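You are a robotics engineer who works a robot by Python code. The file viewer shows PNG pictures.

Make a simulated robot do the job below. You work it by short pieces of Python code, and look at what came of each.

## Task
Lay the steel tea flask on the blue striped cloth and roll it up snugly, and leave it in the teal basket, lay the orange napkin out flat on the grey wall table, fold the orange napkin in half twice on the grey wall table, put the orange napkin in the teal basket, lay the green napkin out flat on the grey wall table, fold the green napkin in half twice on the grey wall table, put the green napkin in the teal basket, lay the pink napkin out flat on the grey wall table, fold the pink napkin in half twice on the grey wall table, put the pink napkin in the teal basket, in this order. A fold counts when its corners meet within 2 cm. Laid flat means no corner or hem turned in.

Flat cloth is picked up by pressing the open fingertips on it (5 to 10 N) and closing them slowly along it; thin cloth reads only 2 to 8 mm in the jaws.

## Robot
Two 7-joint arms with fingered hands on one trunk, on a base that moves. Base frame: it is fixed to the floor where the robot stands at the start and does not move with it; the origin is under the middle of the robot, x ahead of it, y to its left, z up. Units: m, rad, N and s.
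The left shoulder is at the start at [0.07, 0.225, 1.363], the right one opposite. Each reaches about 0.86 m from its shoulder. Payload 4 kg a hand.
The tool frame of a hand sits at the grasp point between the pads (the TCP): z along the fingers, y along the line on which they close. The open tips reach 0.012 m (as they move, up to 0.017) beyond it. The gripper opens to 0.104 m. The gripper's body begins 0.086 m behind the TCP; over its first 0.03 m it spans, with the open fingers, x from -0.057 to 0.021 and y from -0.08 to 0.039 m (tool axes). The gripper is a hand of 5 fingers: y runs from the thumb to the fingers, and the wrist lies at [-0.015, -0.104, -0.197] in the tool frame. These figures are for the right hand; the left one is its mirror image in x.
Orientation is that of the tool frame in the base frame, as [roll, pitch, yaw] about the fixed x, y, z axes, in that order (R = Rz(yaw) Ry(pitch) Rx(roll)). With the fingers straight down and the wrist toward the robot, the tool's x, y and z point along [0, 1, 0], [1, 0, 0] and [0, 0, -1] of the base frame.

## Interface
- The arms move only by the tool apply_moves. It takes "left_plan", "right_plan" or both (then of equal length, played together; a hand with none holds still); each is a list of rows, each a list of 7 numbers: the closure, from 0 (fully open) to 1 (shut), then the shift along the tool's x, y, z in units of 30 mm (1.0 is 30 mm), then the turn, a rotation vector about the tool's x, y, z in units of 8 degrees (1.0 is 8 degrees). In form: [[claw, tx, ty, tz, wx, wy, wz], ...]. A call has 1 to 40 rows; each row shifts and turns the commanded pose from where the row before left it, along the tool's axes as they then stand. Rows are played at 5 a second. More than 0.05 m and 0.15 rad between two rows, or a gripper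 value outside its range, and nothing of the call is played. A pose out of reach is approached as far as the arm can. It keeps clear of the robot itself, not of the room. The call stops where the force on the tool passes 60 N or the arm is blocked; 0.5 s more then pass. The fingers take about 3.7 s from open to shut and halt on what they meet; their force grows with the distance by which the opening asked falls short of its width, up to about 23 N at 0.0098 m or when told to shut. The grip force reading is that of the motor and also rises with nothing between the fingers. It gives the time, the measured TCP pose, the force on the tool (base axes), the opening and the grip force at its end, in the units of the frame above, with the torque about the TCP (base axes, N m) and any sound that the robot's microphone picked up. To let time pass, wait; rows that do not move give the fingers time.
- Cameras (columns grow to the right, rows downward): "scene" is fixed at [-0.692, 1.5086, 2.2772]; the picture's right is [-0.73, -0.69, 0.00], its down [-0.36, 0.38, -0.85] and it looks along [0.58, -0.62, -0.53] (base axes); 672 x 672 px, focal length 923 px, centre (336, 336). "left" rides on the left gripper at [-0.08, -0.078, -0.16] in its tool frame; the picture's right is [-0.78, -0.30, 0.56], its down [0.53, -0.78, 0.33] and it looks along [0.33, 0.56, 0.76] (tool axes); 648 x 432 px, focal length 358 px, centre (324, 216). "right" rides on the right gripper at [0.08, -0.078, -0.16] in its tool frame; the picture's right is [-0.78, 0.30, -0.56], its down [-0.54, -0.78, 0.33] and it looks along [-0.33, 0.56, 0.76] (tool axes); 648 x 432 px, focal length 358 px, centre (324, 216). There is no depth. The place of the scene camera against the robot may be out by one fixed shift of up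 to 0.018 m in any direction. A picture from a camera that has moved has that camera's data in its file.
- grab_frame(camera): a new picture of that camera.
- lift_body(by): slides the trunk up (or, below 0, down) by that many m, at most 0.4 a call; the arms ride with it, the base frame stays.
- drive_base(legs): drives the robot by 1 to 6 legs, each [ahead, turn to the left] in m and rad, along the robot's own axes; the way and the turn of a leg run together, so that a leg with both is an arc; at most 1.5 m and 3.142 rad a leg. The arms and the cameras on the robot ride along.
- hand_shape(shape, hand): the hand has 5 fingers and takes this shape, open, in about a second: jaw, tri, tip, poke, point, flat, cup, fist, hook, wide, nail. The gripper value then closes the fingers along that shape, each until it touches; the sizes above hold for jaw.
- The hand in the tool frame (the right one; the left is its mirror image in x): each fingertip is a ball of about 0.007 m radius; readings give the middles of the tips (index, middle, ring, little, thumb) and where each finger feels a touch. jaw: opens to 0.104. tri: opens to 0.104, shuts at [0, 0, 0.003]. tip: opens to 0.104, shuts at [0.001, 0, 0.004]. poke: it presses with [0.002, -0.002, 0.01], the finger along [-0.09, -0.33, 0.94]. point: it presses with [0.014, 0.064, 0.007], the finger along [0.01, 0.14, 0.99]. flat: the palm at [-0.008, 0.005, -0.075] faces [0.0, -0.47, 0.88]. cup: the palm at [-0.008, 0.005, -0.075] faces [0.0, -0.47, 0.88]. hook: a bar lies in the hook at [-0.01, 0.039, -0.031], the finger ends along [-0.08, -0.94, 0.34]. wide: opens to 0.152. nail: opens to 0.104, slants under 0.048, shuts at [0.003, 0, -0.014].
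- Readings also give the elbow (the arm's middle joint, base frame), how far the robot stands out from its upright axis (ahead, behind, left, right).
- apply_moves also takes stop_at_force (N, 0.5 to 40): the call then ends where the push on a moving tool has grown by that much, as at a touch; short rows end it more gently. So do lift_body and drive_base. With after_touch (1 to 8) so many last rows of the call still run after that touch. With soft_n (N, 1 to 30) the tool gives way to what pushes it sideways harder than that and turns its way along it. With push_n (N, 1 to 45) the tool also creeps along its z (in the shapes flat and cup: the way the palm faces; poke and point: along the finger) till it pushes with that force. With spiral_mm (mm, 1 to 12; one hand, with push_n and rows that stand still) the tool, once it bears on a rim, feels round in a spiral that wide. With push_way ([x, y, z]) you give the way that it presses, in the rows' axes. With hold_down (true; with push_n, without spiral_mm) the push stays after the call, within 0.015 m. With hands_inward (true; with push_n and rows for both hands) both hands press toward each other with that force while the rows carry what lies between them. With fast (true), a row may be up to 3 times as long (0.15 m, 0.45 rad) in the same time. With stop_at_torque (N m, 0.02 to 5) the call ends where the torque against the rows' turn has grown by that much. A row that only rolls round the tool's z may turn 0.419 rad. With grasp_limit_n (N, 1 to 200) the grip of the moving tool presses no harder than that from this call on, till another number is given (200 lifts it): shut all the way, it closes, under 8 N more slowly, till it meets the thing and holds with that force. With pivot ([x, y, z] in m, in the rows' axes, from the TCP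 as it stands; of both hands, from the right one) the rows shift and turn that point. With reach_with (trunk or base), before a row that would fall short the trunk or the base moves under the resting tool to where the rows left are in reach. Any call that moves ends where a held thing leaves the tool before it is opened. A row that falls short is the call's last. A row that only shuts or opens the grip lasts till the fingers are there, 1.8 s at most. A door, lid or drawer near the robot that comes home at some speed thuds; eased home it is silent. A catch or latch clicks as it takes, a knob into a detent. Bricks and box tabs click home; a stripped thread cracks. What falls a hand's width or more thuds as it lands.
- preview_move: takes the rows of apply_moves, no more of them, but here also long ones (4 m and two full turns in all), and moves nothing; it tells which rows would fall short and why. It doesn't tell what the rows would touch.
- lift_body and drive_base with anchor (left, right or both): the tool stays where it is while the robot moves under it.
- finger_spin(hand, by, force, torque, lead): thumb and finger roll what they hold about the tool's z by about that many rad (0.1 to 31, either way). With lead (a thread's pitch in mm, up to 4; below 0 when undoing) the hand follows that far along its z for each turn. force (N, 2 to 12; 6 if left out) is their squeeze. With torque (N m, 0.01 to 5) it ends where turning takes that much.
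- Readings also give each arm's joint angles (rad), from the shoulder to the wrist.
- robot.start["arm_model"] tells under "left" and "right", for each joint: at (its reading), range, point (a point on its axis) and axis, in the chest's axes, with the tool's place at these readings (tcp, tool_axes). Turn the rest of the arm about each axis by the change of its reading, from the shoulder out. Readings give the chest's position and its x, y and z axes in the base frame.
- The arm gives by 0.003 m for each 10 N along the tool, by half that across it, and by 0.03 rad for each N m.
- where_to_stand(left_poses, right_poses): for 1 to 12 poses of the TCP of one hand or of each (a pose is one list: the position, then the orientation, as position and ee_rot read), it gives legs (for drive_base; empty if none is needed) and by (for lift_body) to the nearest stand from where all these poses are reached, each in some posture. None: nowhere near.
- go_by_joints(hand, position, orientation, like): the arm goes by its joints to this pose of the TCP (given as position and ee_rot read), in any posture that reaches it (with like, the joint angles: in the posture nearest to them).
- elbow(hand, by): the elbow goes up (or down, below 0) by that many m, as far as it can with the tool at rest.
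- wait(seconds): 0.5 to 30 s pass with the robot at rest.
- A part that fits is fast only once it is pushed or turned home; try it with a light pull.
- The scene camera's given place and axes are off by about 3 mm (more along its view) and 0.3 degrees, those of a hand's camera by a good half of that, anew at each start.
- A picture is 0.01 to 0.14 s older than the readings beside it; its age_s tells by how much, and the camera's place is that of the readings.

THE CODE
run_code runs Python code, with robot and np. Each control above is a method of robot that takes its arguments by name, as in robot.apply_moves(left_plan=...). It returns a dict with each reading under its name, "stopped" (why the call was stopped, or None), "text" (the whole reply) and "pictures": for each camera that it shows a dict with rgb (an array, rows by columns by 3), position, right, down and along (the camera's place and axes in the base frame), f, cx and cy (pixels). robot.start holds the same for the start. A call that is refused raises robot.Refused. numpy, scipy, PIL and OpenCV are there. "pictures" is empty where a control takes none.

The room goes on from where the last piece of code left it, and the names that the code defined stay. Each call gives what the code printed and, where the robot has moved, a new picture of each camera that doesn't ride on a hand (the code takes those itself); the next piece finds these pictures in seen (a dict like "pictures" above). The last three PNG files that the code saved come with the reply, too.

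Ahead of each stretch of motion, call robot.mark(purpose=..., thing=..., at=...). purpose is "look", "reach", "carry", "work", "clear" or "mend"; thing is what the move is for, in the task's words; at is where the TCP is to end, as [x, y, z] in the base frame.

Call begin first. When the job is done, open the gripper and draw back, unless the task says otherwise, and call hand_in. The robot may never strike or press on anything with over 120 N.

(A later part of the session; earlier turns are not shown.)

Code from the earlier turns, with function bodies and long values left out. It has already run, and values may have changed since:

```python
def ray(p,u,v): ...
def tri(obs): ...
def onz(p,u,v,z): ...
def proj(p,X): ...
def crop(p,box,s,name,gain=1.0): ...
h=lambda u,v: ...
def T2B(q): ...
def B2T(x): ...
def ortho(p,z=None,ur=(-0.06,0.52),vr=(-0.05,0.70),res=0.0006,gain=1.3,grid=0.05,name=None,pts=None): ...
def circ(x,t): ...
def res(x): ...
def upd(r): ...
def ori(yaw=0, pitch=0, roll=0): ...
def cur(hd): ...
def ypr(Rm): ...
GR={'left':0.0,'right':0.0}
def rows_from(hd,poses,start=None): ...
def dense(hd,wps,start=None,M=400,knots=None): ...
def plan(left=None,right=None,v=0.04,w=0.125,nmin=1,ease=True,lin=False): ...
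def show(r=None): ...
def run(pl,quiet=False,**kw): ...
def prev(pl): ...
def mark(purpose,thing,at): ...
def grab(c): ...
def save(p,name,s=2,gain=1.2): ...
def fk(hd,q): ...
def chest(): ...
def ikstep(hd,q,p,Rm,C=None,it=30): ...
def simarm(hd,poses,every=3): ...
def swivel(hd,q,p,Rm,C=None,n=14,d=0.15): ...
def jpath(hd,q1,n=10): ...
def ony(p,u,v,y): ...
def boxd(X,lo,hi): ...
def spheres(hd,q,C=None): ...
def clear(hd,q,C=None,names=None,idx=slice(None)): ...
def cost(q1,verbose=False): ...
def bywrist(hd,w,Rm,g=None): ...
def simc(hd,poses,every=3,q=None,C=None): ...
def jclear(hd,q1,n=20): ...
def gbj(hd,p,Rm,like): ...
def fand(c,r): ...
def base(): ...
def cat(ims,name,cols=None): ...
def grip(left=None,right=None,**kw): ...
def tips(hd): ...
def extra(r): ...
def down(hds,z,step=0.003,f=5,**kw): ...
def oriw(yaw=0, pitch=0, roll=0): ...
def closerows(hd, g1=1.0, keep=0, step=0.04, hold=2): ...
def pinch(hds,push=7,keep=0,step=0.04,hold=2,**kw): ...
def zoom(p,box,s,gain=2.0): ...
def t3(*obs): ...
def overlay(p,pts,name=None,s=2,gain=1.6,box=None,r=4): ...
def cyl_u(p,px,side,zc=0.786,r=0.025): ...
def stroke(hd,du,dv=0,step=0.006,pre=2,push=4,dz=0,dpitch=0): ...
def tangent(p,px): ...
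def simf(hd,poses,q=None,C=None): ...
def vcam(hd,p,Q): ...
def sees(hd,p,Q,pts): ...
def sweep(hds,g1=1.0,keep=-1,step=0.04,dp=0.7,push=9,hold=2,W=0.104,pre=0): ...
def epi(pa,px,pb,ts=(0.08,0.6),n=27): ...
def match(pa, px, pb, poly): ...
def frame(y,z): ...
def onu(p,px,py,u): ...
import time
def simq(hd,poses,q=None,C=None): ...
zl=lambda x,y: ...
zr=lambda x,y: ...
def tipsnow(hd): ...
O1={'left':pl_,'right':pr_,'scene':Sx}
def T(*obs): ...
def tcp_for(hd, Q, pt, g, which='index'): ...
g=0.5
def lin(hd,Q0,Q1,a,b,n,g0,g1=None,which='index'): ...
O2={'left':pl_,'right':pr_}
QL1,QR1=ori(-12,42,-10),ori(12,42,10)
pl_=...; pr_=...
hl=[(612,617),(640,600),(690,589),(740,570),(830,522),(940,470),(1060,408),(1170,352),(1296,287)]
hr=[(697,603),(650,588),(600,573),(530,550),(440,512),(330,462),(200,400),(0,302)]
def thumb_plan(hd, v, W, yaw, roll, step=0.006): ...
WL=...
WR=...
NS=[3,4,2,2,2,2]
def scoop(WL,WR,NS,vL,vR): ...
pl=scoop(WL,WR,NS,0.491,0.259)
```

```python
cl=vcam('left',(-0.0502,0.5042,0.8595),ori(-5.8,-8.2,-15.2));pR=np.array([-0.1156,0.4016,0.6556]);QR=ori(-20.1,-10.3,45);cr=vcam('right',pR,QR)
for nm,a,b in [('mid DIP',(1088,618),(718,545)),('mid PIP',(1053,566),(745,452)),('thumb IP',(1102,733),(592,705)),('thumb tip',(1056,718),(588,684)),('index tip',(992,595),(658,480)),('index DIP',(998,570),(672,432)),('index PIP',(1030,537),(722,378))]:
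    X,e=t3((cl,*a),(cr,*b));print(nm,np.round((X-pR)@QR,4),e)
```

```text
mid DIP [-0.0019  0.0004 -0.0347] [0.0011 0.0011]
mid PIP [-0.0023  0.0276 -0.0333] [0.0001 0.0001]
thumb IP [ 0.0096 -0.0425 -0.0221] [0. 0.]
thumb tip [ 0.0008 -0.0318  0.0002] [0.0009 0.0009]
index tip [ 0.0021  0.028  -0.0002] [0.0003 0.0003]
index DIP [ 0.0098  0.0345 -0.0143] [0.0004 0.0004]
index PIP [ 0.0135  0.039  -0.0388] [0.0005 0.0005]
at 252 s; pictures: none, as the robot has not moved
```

```python
WL=[(-0.032,0.717,0.27,48),(0.004,0.717,0.25,50),(0.003,0.7235,0.33,50),(-0.006,0.729,0.45,50),(-0.0125,0.7385,0.57,50),(-0.0155,0.749,0.68,50)]
WR=[(-0.032,0.721,0.27,45),(0.001,0.721,0.25,46),(-0.001,0.7265,0.33,46),(-0.007,0.732,0.45,46),(-0.011,0.740,0.57,46),(-0.0135,0.749,0.68,46)]
NS=[3,4,2,3,3,3]
pl=scoop(WL,WR,NS,0.491,0.259)
if prev(pl):
    mark('reach','orange napkin',pl['right'][-1][0])
    r=run(pl)
    print(tips('left')[[0,4]],tips('right')[[0,4]])
    pl_=grab('left'); pr_=grab('right')
    cat([zoom(pl_,(250,190,470,400),3.8,1.8),zoom(pr_,(180,190,400,400),3.8,1.4)],'z.png')
```

```text
18 rows: ['every row is in reach']
left p [-0.0021  0.4913  0.7694] ypr [-11.9  49.9 -10.1] w 0.0331 gf 0.1 F [ 2.4 -0.5 -1.4] elb [-0.481  0.57   0.967] q [-0.527, 0.054, -0.056, 1.644, -0.405, 0.436, 0.555]
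right p [0.0012 0.258  0.7676] ypr [11.7 45.4 10.1] w 0.0348 gf 0.1 F [ 2.5 -1.8  1. ] elb [-0.249 -0.071  0.993] q [0.244, 0.634, -1.538, 1.681, -1.335, -1.176, 2.234]
stopped None clock 255.6 chest [-0.396   0.3303  1.2622]
 err left [ 0.0005 -0.0006  0.0003] 0.2
 err right [ 0.0004 -0.0006 -0.0006] 0.6
[[ 0.0159  0.4903  0.7835]
 [-0.0152  0.4912  0.7505]] [[ 0.0183  0.2612  0.7802]
 [-0.0133  0.2579  0.7485]]
at 256 s; pictures: scene, z.png
```

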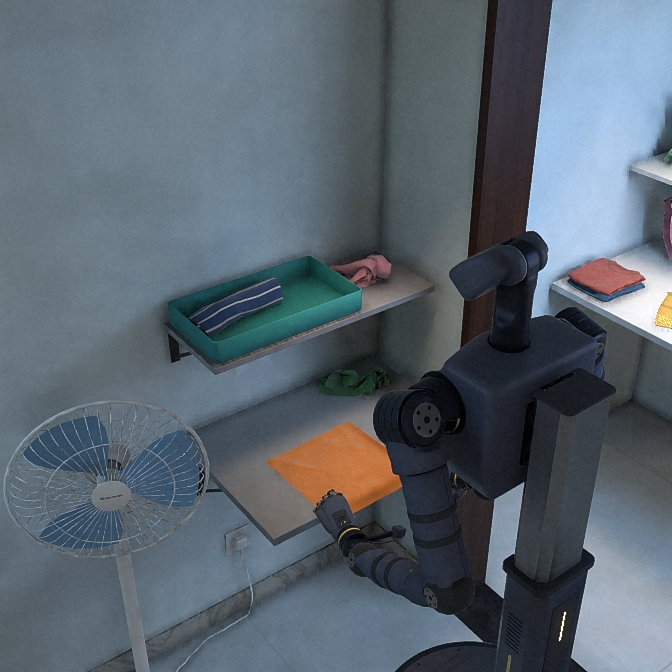

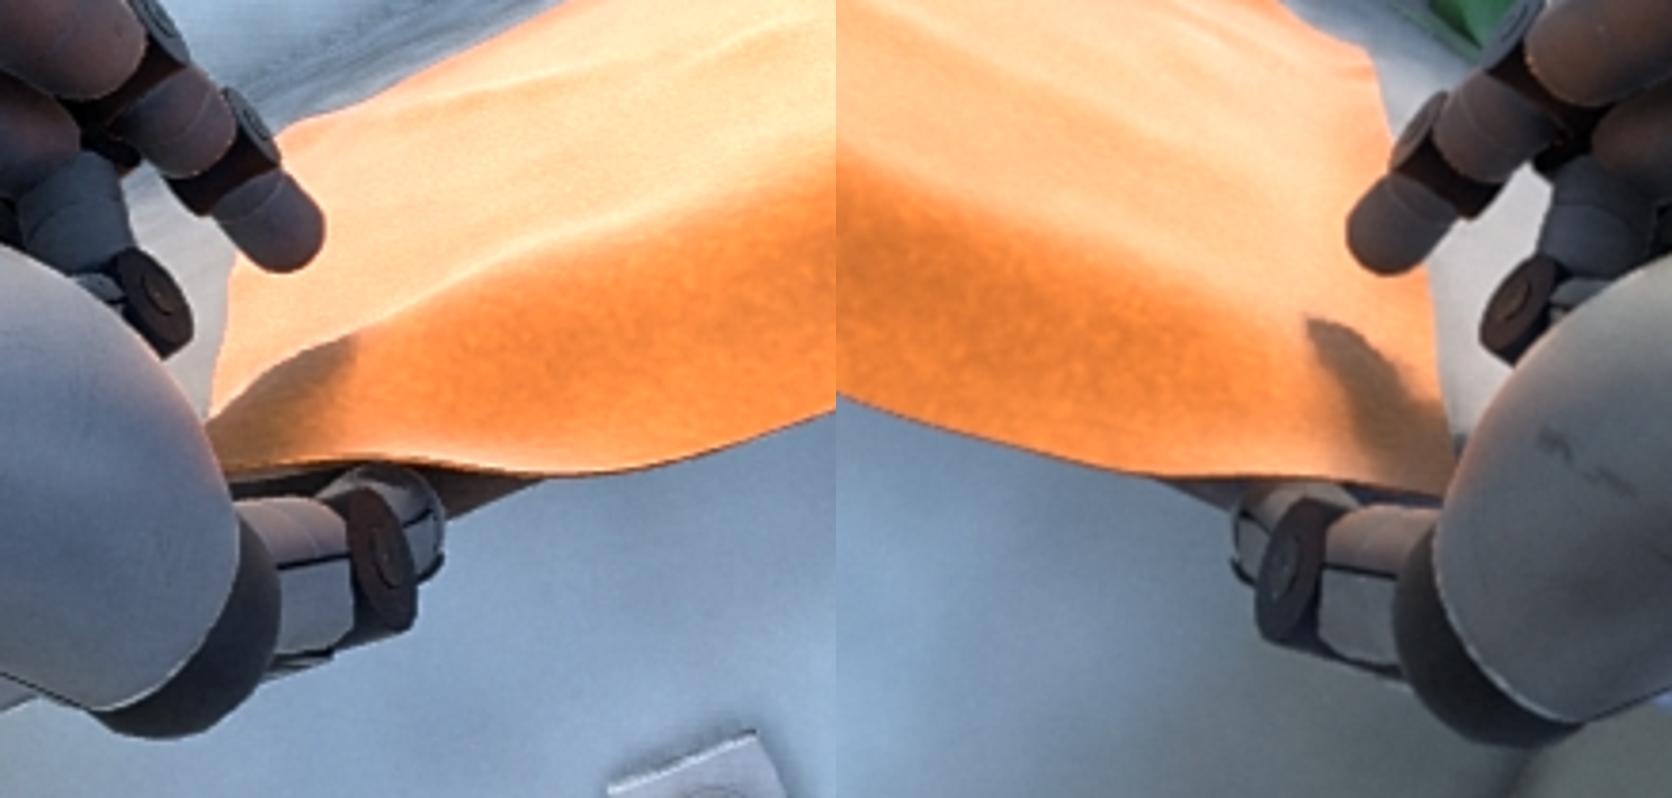

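```python
WL=[(-0.0125,0.756,0.72,52),(-0.0065,0.7645,0.76,54)]
WR=[(-0.0105,0.756,0.72,49),(-0.0055,0.7655,0.76,52)]
pl=scoop(WL,WR,[2,2],0.491,0.259)
r=run(pl)
print(tips('left')[[0,4]],tips('right')[[0,4]])
pl_=grab('left'); pr_=grab('right')
cat([zoom(pl_,(250,190,470,400),3.8,1.6),zoom(pr_,(180,190,400,400),3.8,1.2)],'z.png')
```

```text
left p [0.0026 0.492  0.7821] ypr [-12.2  54.1  -9.8] w 0.0234 gf 0.1 F [ 2.3 -0.8 -2.1] elb [-0.478  0.562  0.966] q [-0.52, 0.028, -0.033, 1.628, -0.393, 0.515, 0.527]
right p [0.0042 0.2582 0.7828] ypr [12.5 52.2 10.1] w 0.0241 gf 0.0 F [ 0.1 -1.6  1. ] elb [-0.246 -0.065  0.99 ] q [0.25, 0.614, -1.562, 1.637, -1.449, -1.26, 2.299]
stopped None clock 257.1 chest [-0.3959  0.3304  1.2625]
 err left [ 0.0001 -0.0003 -0.    ] 0.3
 err right [0.0001 0.0003 0.    ] 0.5
[[ 0.0185  0.4899  0.7957]
 [-0.0072  0.4909  0.7637]] [[ 0.0186  0.2599  0.7943]
 [-0.0057  0.2582  0.7662]]
at 257 s; pictures: scene, z.png
```

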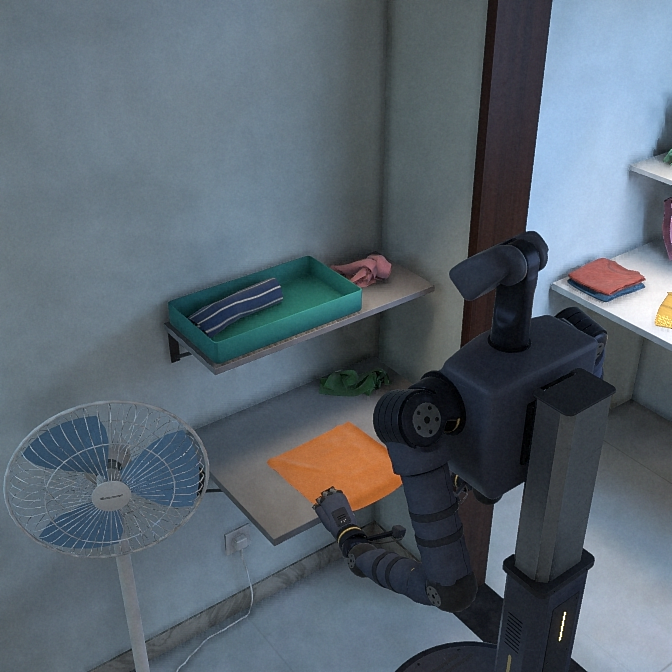

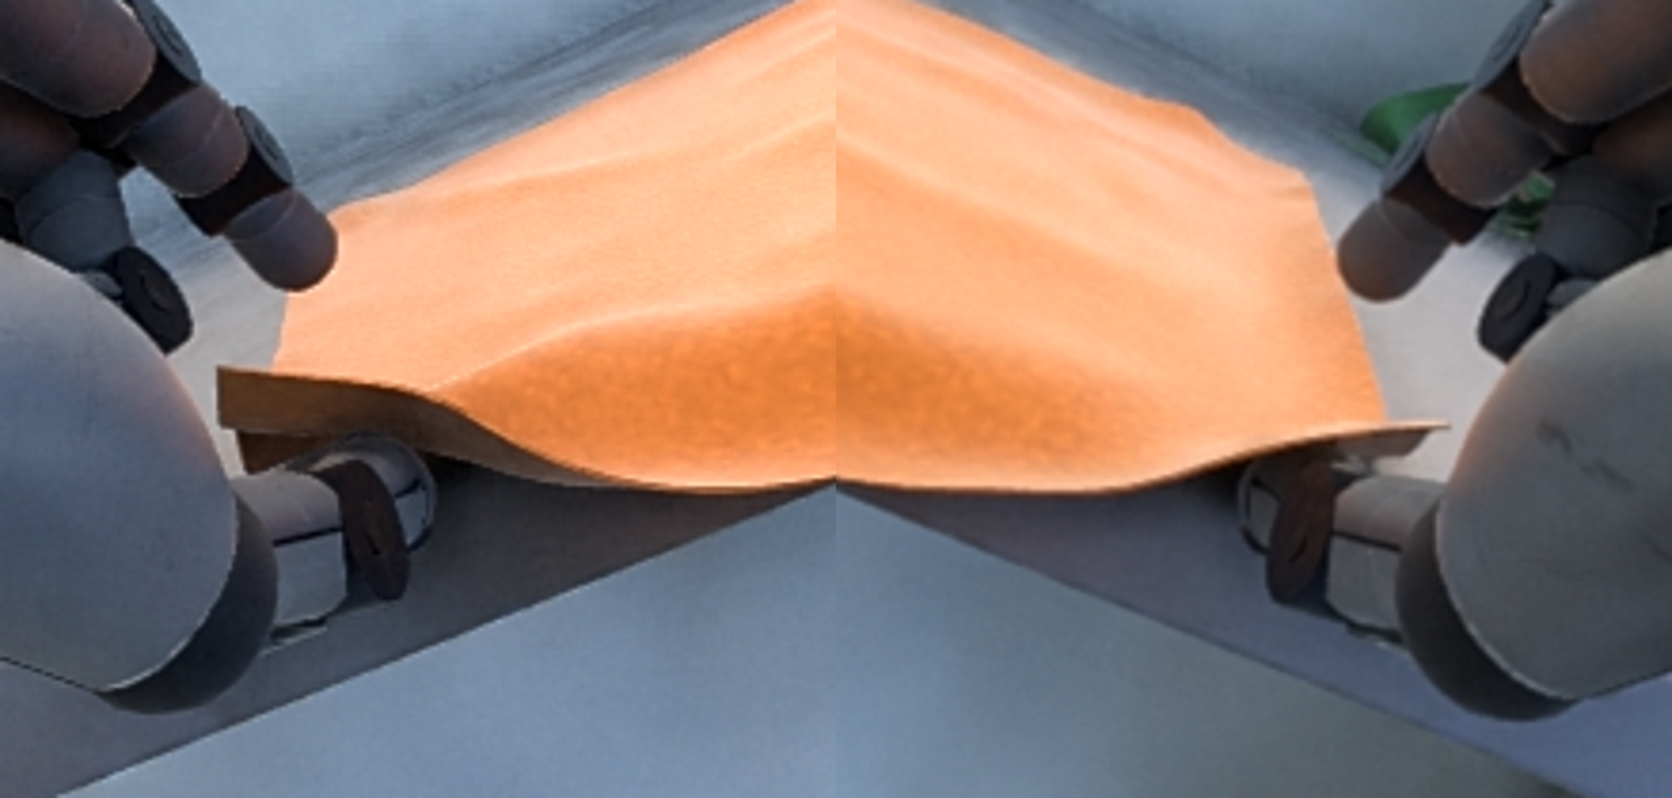

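```python
WL=[(-0.006,0.766,0.88,52),(-0.005,0.7675,1.0,50),(-0.005,0.7675,1.0,50)]
WR=[(-0.005,0.767,0.88,51),(-0.004,0.768,1.0,50),(-0.004,0.768,1.0,50)]
pl=scoop(WL,WR,[2,2,4],0.491,0.259)
r=run(pl,grasp_limit_n=7);extra(r)
pl_=grab('left'); pr_=grab('right')
cat([zoom(pl_,(250,190,470,400),3.8,1.6),zoom(pr_,(180,190,400,400),3.8,1.2)],'z.png')
print(tipsnow('right')[[0,4]],tipsnow('left')[[0,4]])
```

```text
left p [-0.003   0.4926  0.7747] ypr [-11.8  50.2 -10. ] w 0.0 gf 7.4 F [ 1.2 -0.9  0.1] elb [-0.483  0.571  0.969] q [-0.536, 0.056, -0.056, 1.663, -0.401, 0.431, 0.553]
right p [-0.0022  0.258   0.7753] ypr [11.6 50.2  9.6] w 0.0 gf 6.8 F [ 0.6 -1.3  2. ] elb [-0.251 -0.065  0.989] q [0.236, 0.613, -1.559, 1.644, -1.419, -1.253, 2.271]
stopped None clock 259.3 chest [-0.396   0.3303  1.2625]
 err left [-0.      0.0006 -0.0004] 0.3
 err right [-0.0002 -0.     -0.0003] 0.6
['left_mean force: [1.07, -1.19, 0.15]', 'left_ft_torque: [0.04, -0.25, -0.07]', 'left_shape: tip', 'left_fingertips: [[-0.0008, 0.0046, 0.0048], [0.01, -0.0033, -0.0503], [0.0255, -0.007, -0.0577], [0.0361, -0.0079, -0.0645], [0.0004, -0.0065, 0.0043]]', 'right_mean force: [0.04, -1.32, 2.11]', 'right_ft_torque: [-0.37, 0.8, 0.46]', 'right_shape: tip', 'right_fingertips: [[0.0011, 0.0049, 0.0048], [-0.0078, -0.0036, -0.0491], [-0.0246, -0.007, -0.0561], [-0.036, -0.0083, -0.0636], [-0.0008, -0.0068, 0.0046]]']
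[[ 0.003   0.0049  0.0039]
 [-0.0024 -0.006   0.0038]] [[-0.0018  0.0045  0.0038]
 [-0.0002 -0.0072  0.0036]]
at 260 s; pictures: scene, z.png
```

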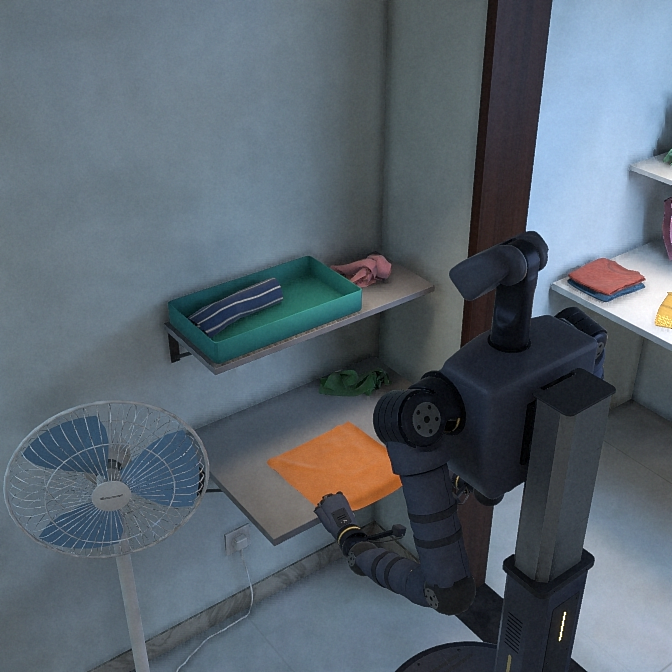

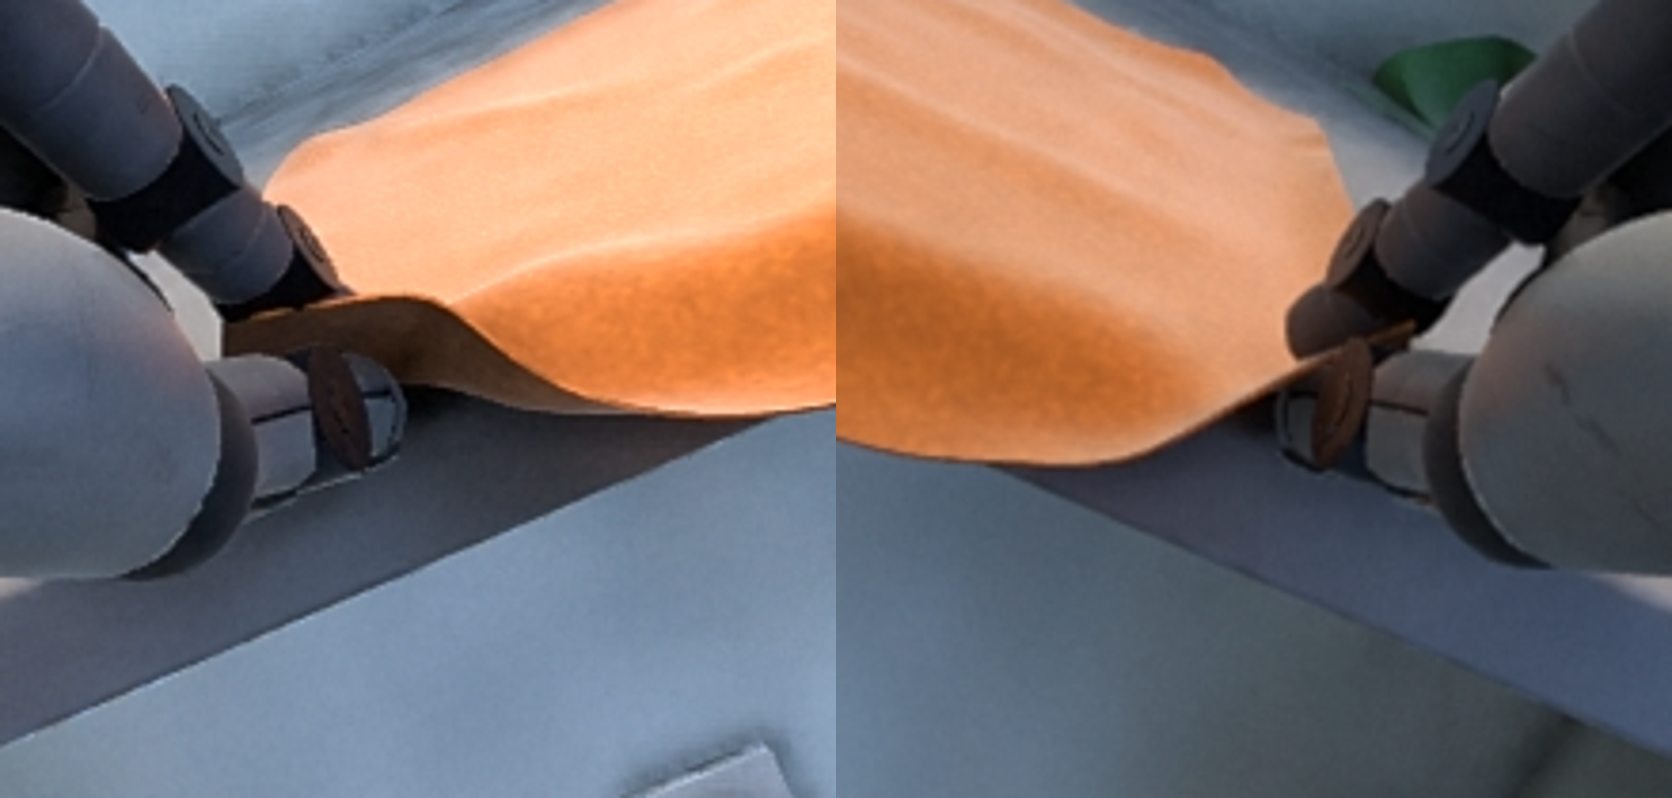

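```python
def arc(hd,v0,v1,u1,pts):
    s=1 if hd=='left' else -1
    return [((u*u1/0.225,v0+(v1-v0)*min(1,u/0.15),z),ori(-yw*s,pi,-ro*s)) for u,z,pi,yw,ro in pts]
P_=[(0.015,0.805,42,12,10),(0.06,0.842,30,11,11),(0.11,0.856,18,10,12),(0.16,0.84,8,8,14),(0.20,0.808,0,7,15),(0.225,0.783,-5,6,16)]
pl=plan(left=arc('left',0.4926,0.501,0.224,P_),right=arc('right',0.258,0.266,0.235,P_),v=0.02,w=0.1)
for hd in pl:
    Qs,e,elb,mn=simq(hd,pl[hd]);print(hd,np.round(Qs[-1],2),e,np.round(elb,2),mn)
if prev(pl):
    mark('work','orange napkin',(0.23,0.383,0.783))
    r=run(pl);time.sleep(0.5)
    pl_=grab('left'); pr_=grab('right');Sx=grab('scene')
    save(pl_,'l.png',2,1.3); save(pr_,'r.png',2,1.1)
    cat([ortho(pl_,z=0.764,ur=(0.05,0.33),vr=(0.20,0.57),res=0.0005,gain=1.2),ortho(pr_,z=0.764,ur=(0.05,0.33),vr=(0.20,0.57),res=0.0005,gain=1.1)],'o.png')
```

```text
left [ 0.66  0.43 -0.79  1.13  0.84 -0.83  0.33] 8.371794871367863e-05 [-0.14  0.69  1.03] {'wall': 0.479, 'back': 0.152, 'shelf': 0.086, 'basket': 0.109, 'table': 0.006, 'fan': 0.086}
right [ 1.03  0.41 -1.56  1.09  0.94 -0.59  0.94] 6.544708665799493e-05 [-0.06  0.    1.1 ] {'wall': 0.079, 'back': 0.141, 'shelf': 0.08, 'basket': 0.109, 'table': 0.006, 'fan': 0.451}
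16 rows: ['every row is in reach']
left p [0.2238 0.5005 0.7828] ypr [ -6.2  -5.3 -15.9] w 0.0 gf 7.2 F [-0.4  0.3  0. ] elb [-0.141  0.686  1.025] q [0.634, 0.429, -0.754, 1.162, 0.812, -0.859, 0.325]
right p [0.2348 0.2663 0.7831] ypr [ 6.1 -5.1 16.2] w 0.0 gf 6.8 F [ 0.8 -1.2  0.2] elb [-0.053 -0.006  1.104] q [1.033, 0.428, -1.571, 1.133, 0.915, -0.59, 0.969]
stopped None clock 263.5 chest [-0.396   0.3304  1.2622]
 err left [-0.0002 -0.0005 -0.0002] 0.4
 err right [-0.0002  0.0003  0.0001] 0.2
at 263 s; pictures: scene, l.png, r.png, o.png
```

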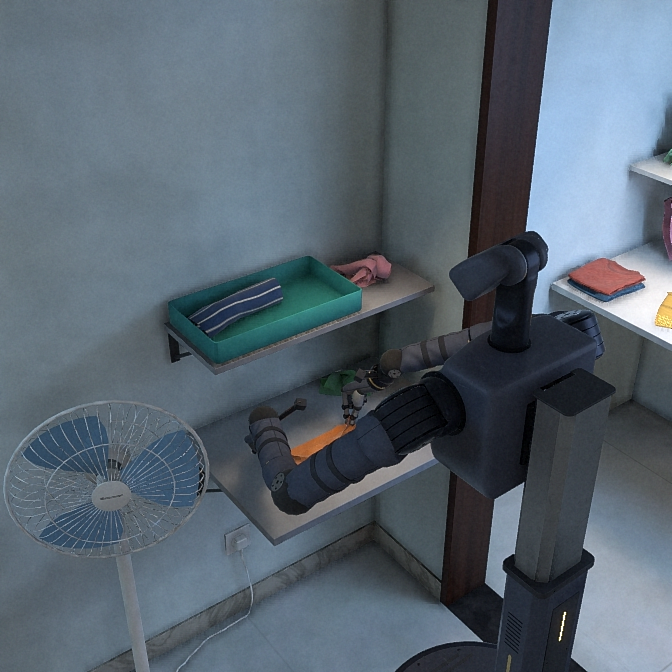

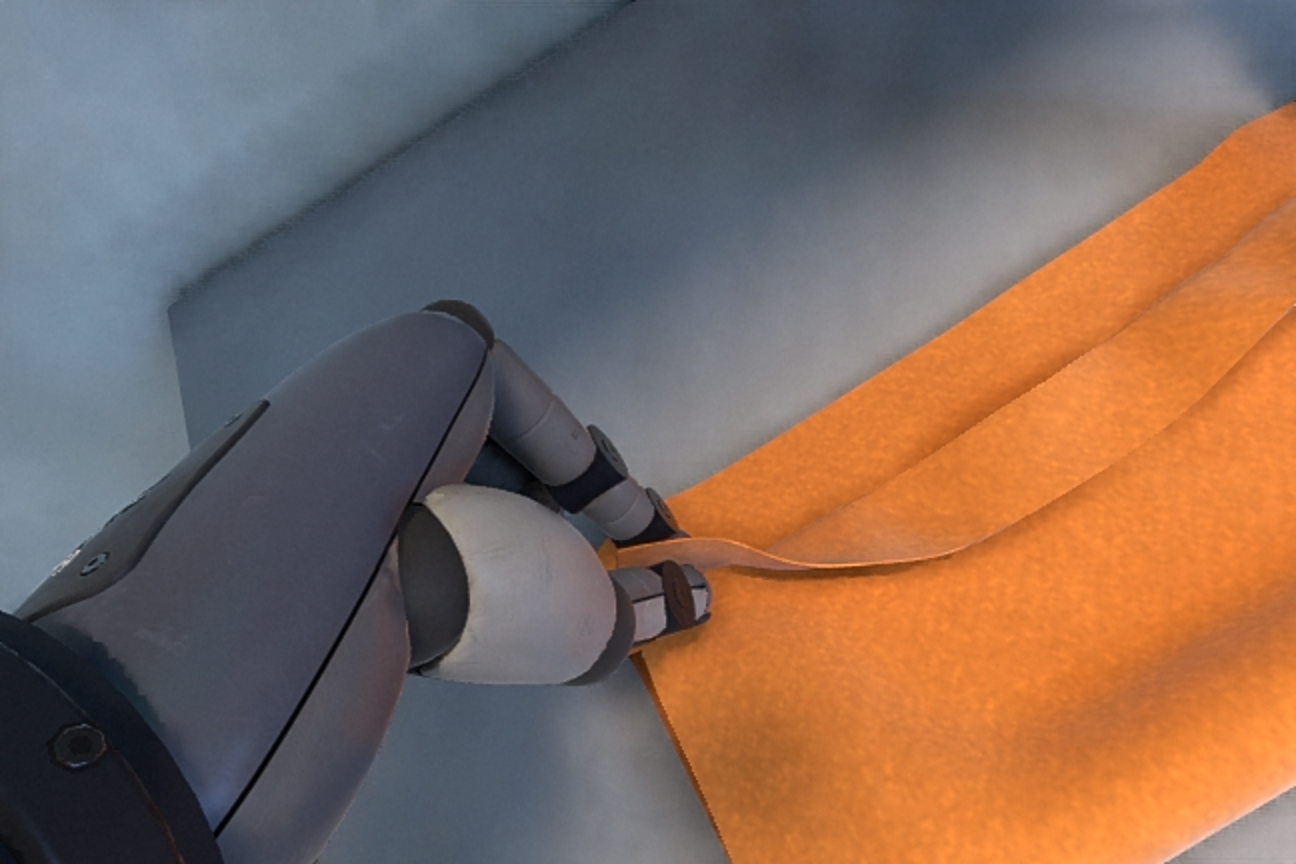

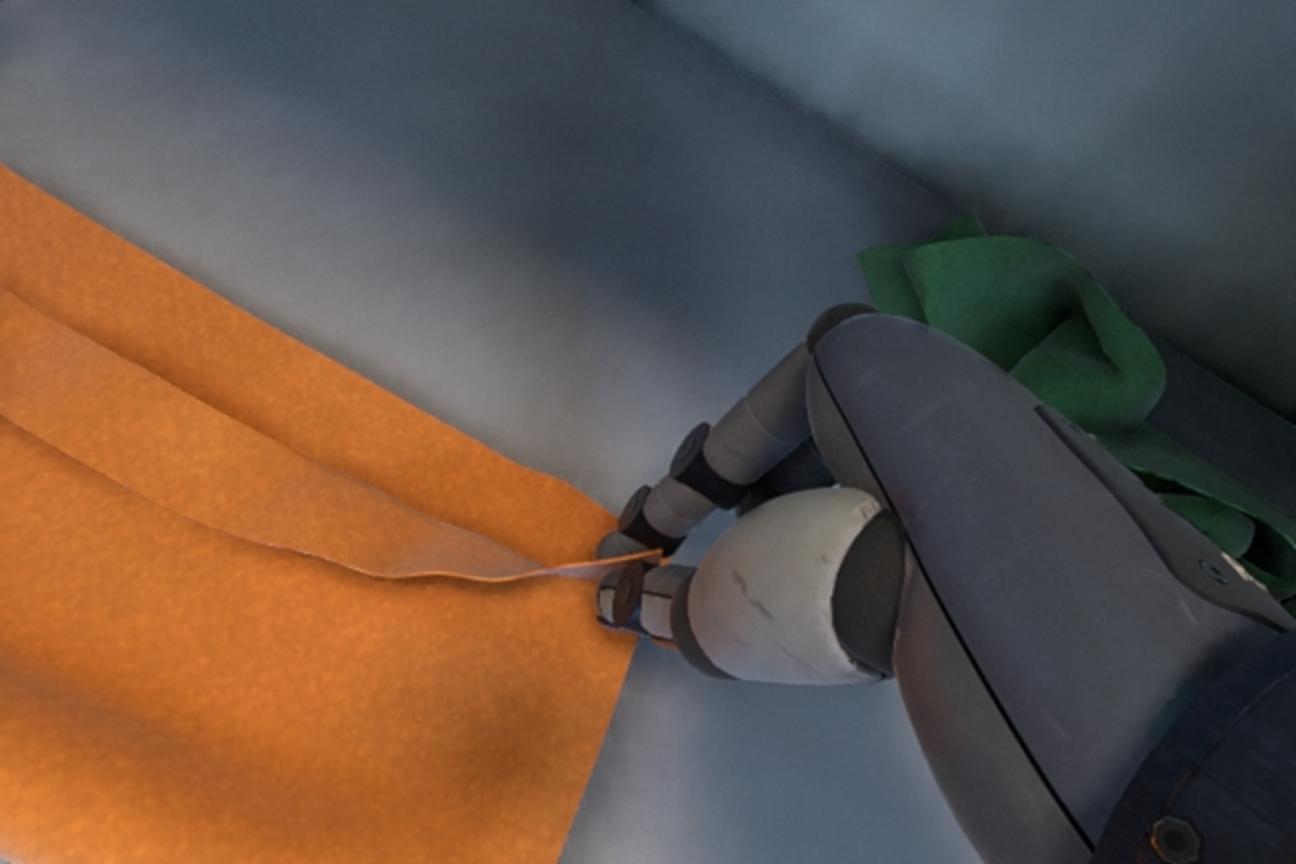

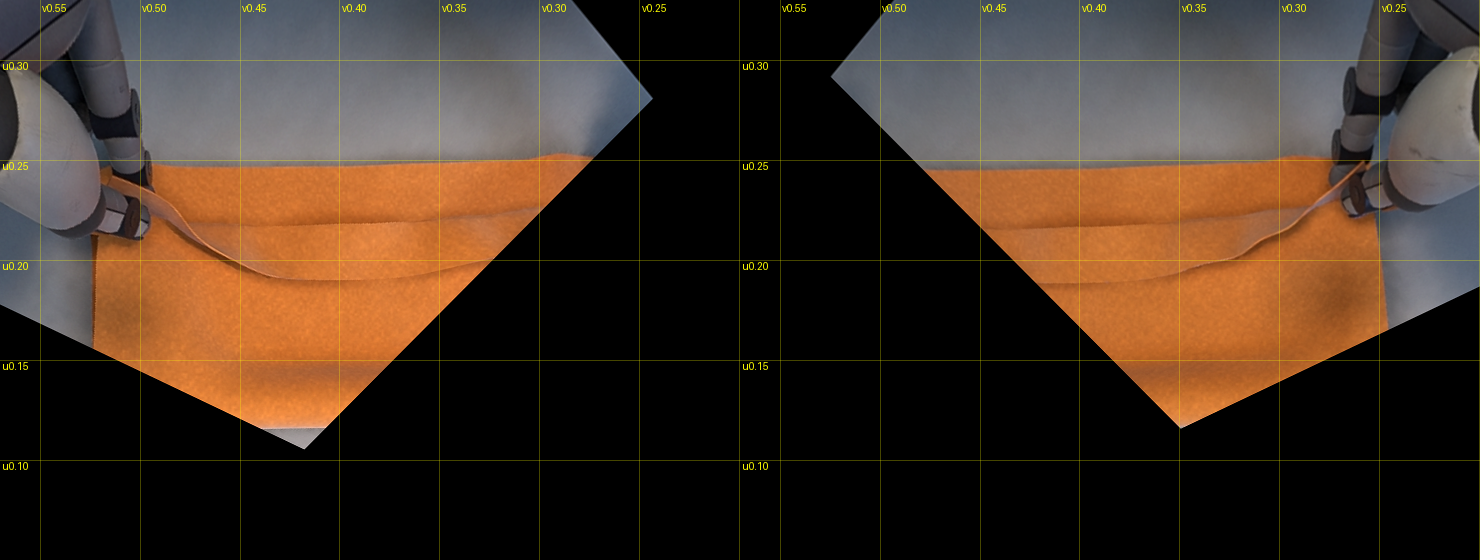

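```python
pl=plan(left=[((0.228,0.505,0.79),ori(-6,-22,-16))],right=[((0.238,0.262,0.79),ori(6,-22,16))],v=0.02,w=0.1)
for hd in pl:
    Qs,e,elb,mn=simq(hd,pl[hd]);print(hd,np.round(Qs[-1],2),e,np.round(elb,2),mn)
if prev(pl):
    r=run(pl);time.sleep(0.5)
    pl_=grab('left'); pr_=grab('right')
    save(pl_,'l.png',2,1.3); save(pr_,'r.png',2,1.1)
```

```text
left [ 0.87  0.28 -0.79  0.73  1.01 -1.11  0.08] 6.397489676510989e-05 [-0.08  0.64  1.07] {'wall': 0.482, 'back': 0.137, 'shelf': 0.04, 'basket': 0.064, 'table': -0.004, 'fan': 0.088}
right [ 1.11  0.23 -1.53  0.7   1.51 -0.84  0.36] 0.00014637814303458755 [-0.03  0.06  1.12] {'wall': 0.078, 'back': 0.127, 'shelf': 0.032, 'basket': 0.071, 'table': -0.004, 'fan': 0.456}
4 rows: ['every row is in reach']
left p [0.2278 0.5043 0.7894] ypr [ -6.  -21.8 -16.1] w 0.0 gf 6.8 F [-0.4 -0.7  0.2] elb [-0.085  0.648  1.061] q [0.845, 0.302, -0.78, 0.808, 0.991, -1.114, 0.119]
right p [0.2381 0.2622 0.7903] ypr [  6.1 -21.9  16. ] w 0.0 gf 6.8 F [-0.4 -2.4  0. ] elb [-0.031  0.047  1.116] q [1.098, 0.265, -1.503, 0.768, 1.45, -0.848, 0.408]
stopped None clock 264.8 chest [-0.3958  0.3305  1.2622]
 err left [-0.0002 -0.0007 -0.0006] 0.2
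 err right [0.0001 0.0002 0.0003] 0.1
at 265 s; pictures: scene, l.png, r.png
```

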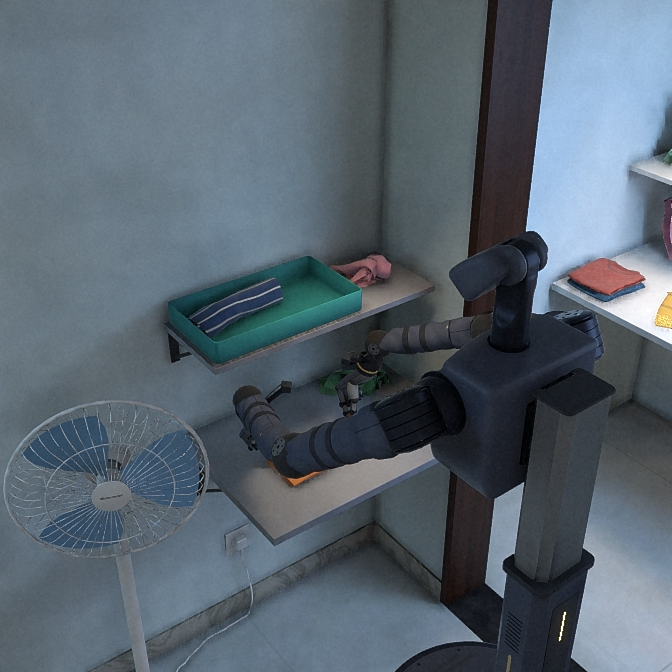

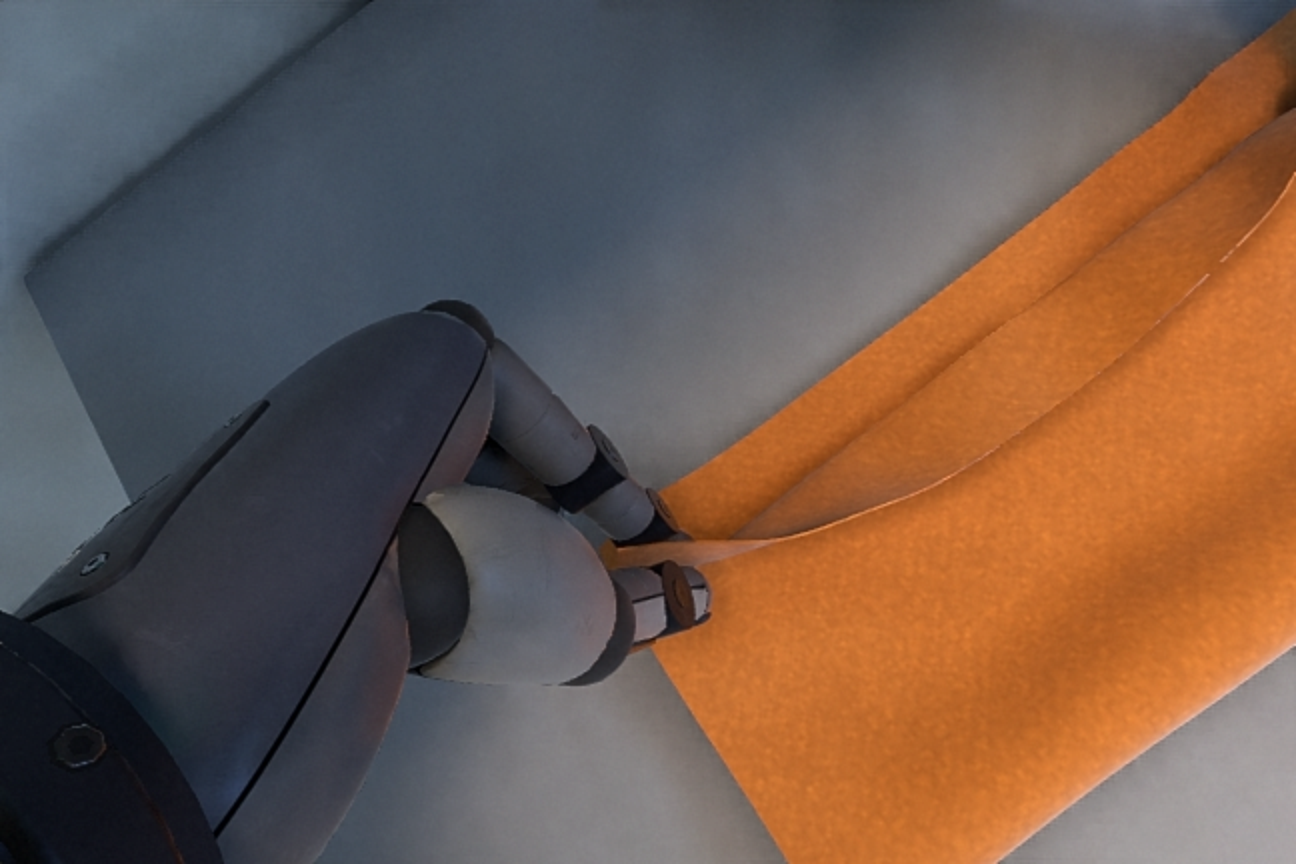

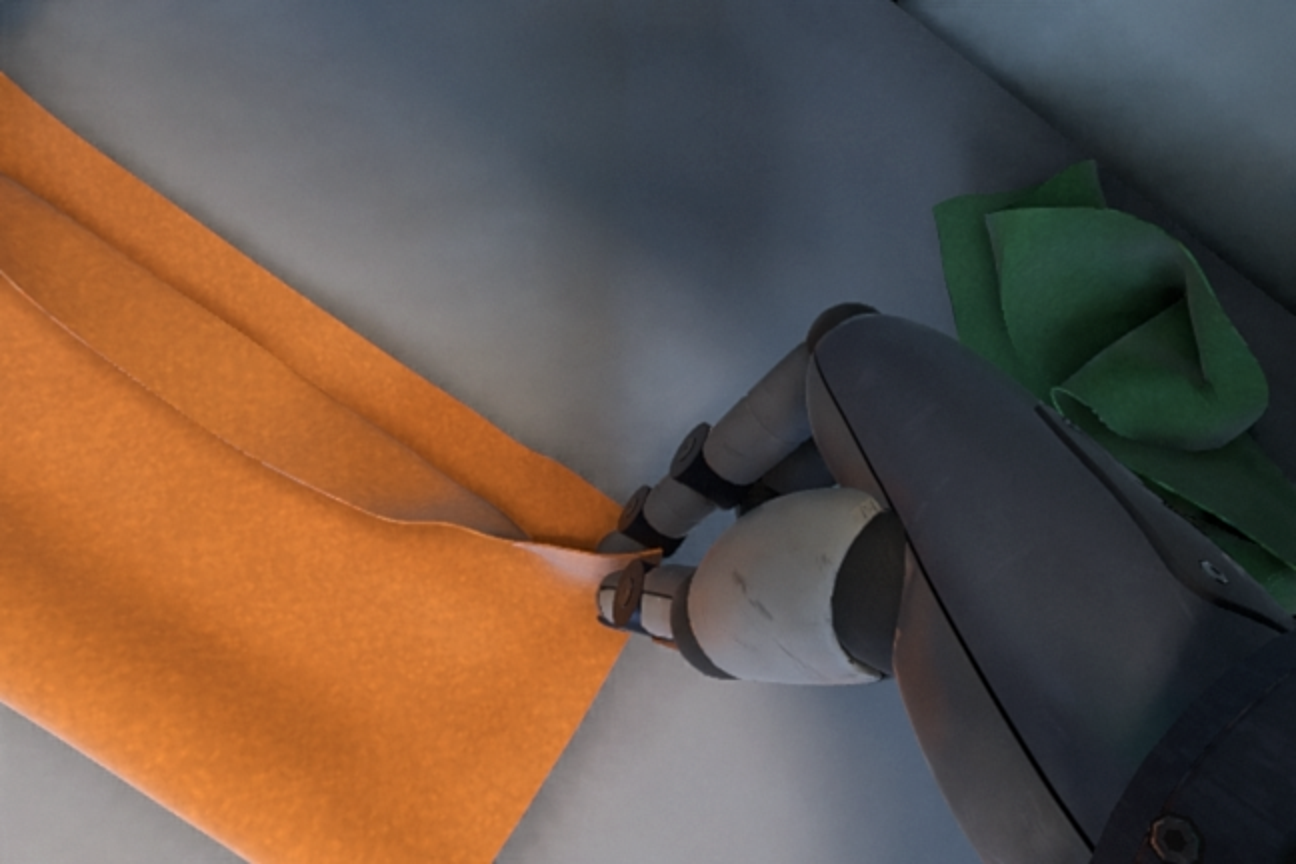

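```python
pl={}
for hd,s in (('left',1),('right',-1)):
    p,Qc=cur(hd);t=tips(hd)[4];Q1=ori(-6*s,-10,-16*s);Q2=ori(-8*s,0,-14*s)
    a=t+[0,-0.002*s,-0.005]
    pl[hd]=lin(hd,Qc,Qc,t,a,1,1,1,'thumb')+lin(hd,Qc,Q1,a,a+[-0.002,0,0.002],3,0.85,0.55,'thumb')+lin(hd,Q1,Q1,a+[-0.002,0,0.002],a+[-0.004,0.004*s,0.016],2,0.55,0.5,'thumb')+lin(hd,Q1,Q2,a+[-0.004,0.004*s,0.016],a+[-0.06,0.0,0.08],4,0.5,0.5,'thumb')
if prev(pl):
    mark('clear','orange napkin',pl['right'][-1][0])
    r=run(pl);time.sleep(1.0)
    pl_=grab('left'); pr_=grab('right');Sx=grab('scene')
    save(pl_,'l.png',2,1.3); save(pr_,'r.png',2,1.1)
    cat([ortho(pl_,z=0.766,ur=(0.05,0.33),vr=(0.20,0.57),res=0.0005,gain=1.2),ortho(pr_,z=0.766,ur=(0.05,0.33),vr=(0.20,0.57),res=0.0005,gain=1.1)],'o.png')
```

```text
10 rows: ['every row is in reach']
left p [0.1935 0.499  0.8669] ypr [ -7.9  -0.1 -14. ] w 0.0511 gf 0.1 F [ 0.5 -1.  -0.1] elb [-0.168  0.734  1.036] q [0.585, 0.592, -0.738, 1.587, 0.702, -1.002, 0.552]
right p [0.2045 0.2659 0.8669] ypr [ 8.1 -0.1 13.9] w 0.0515 gf 0.1 F [ 1.1 -1.5  1.3] elb [-0.058 -0.055  1.146] q [1.148, 0.597, -1.607, 1.553, 0.693, -0.773, 1.258]
stopped None clock 268.3 chest [-0.3955  0.3304  1.2627]
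 err left [ 0.0005 -0.0003  0.0006] 0.1
 err right [-0.0001  0.0003 -0.0009] 0.2
at 268 s; pictures: scene, l.png, r.png, o.png
```

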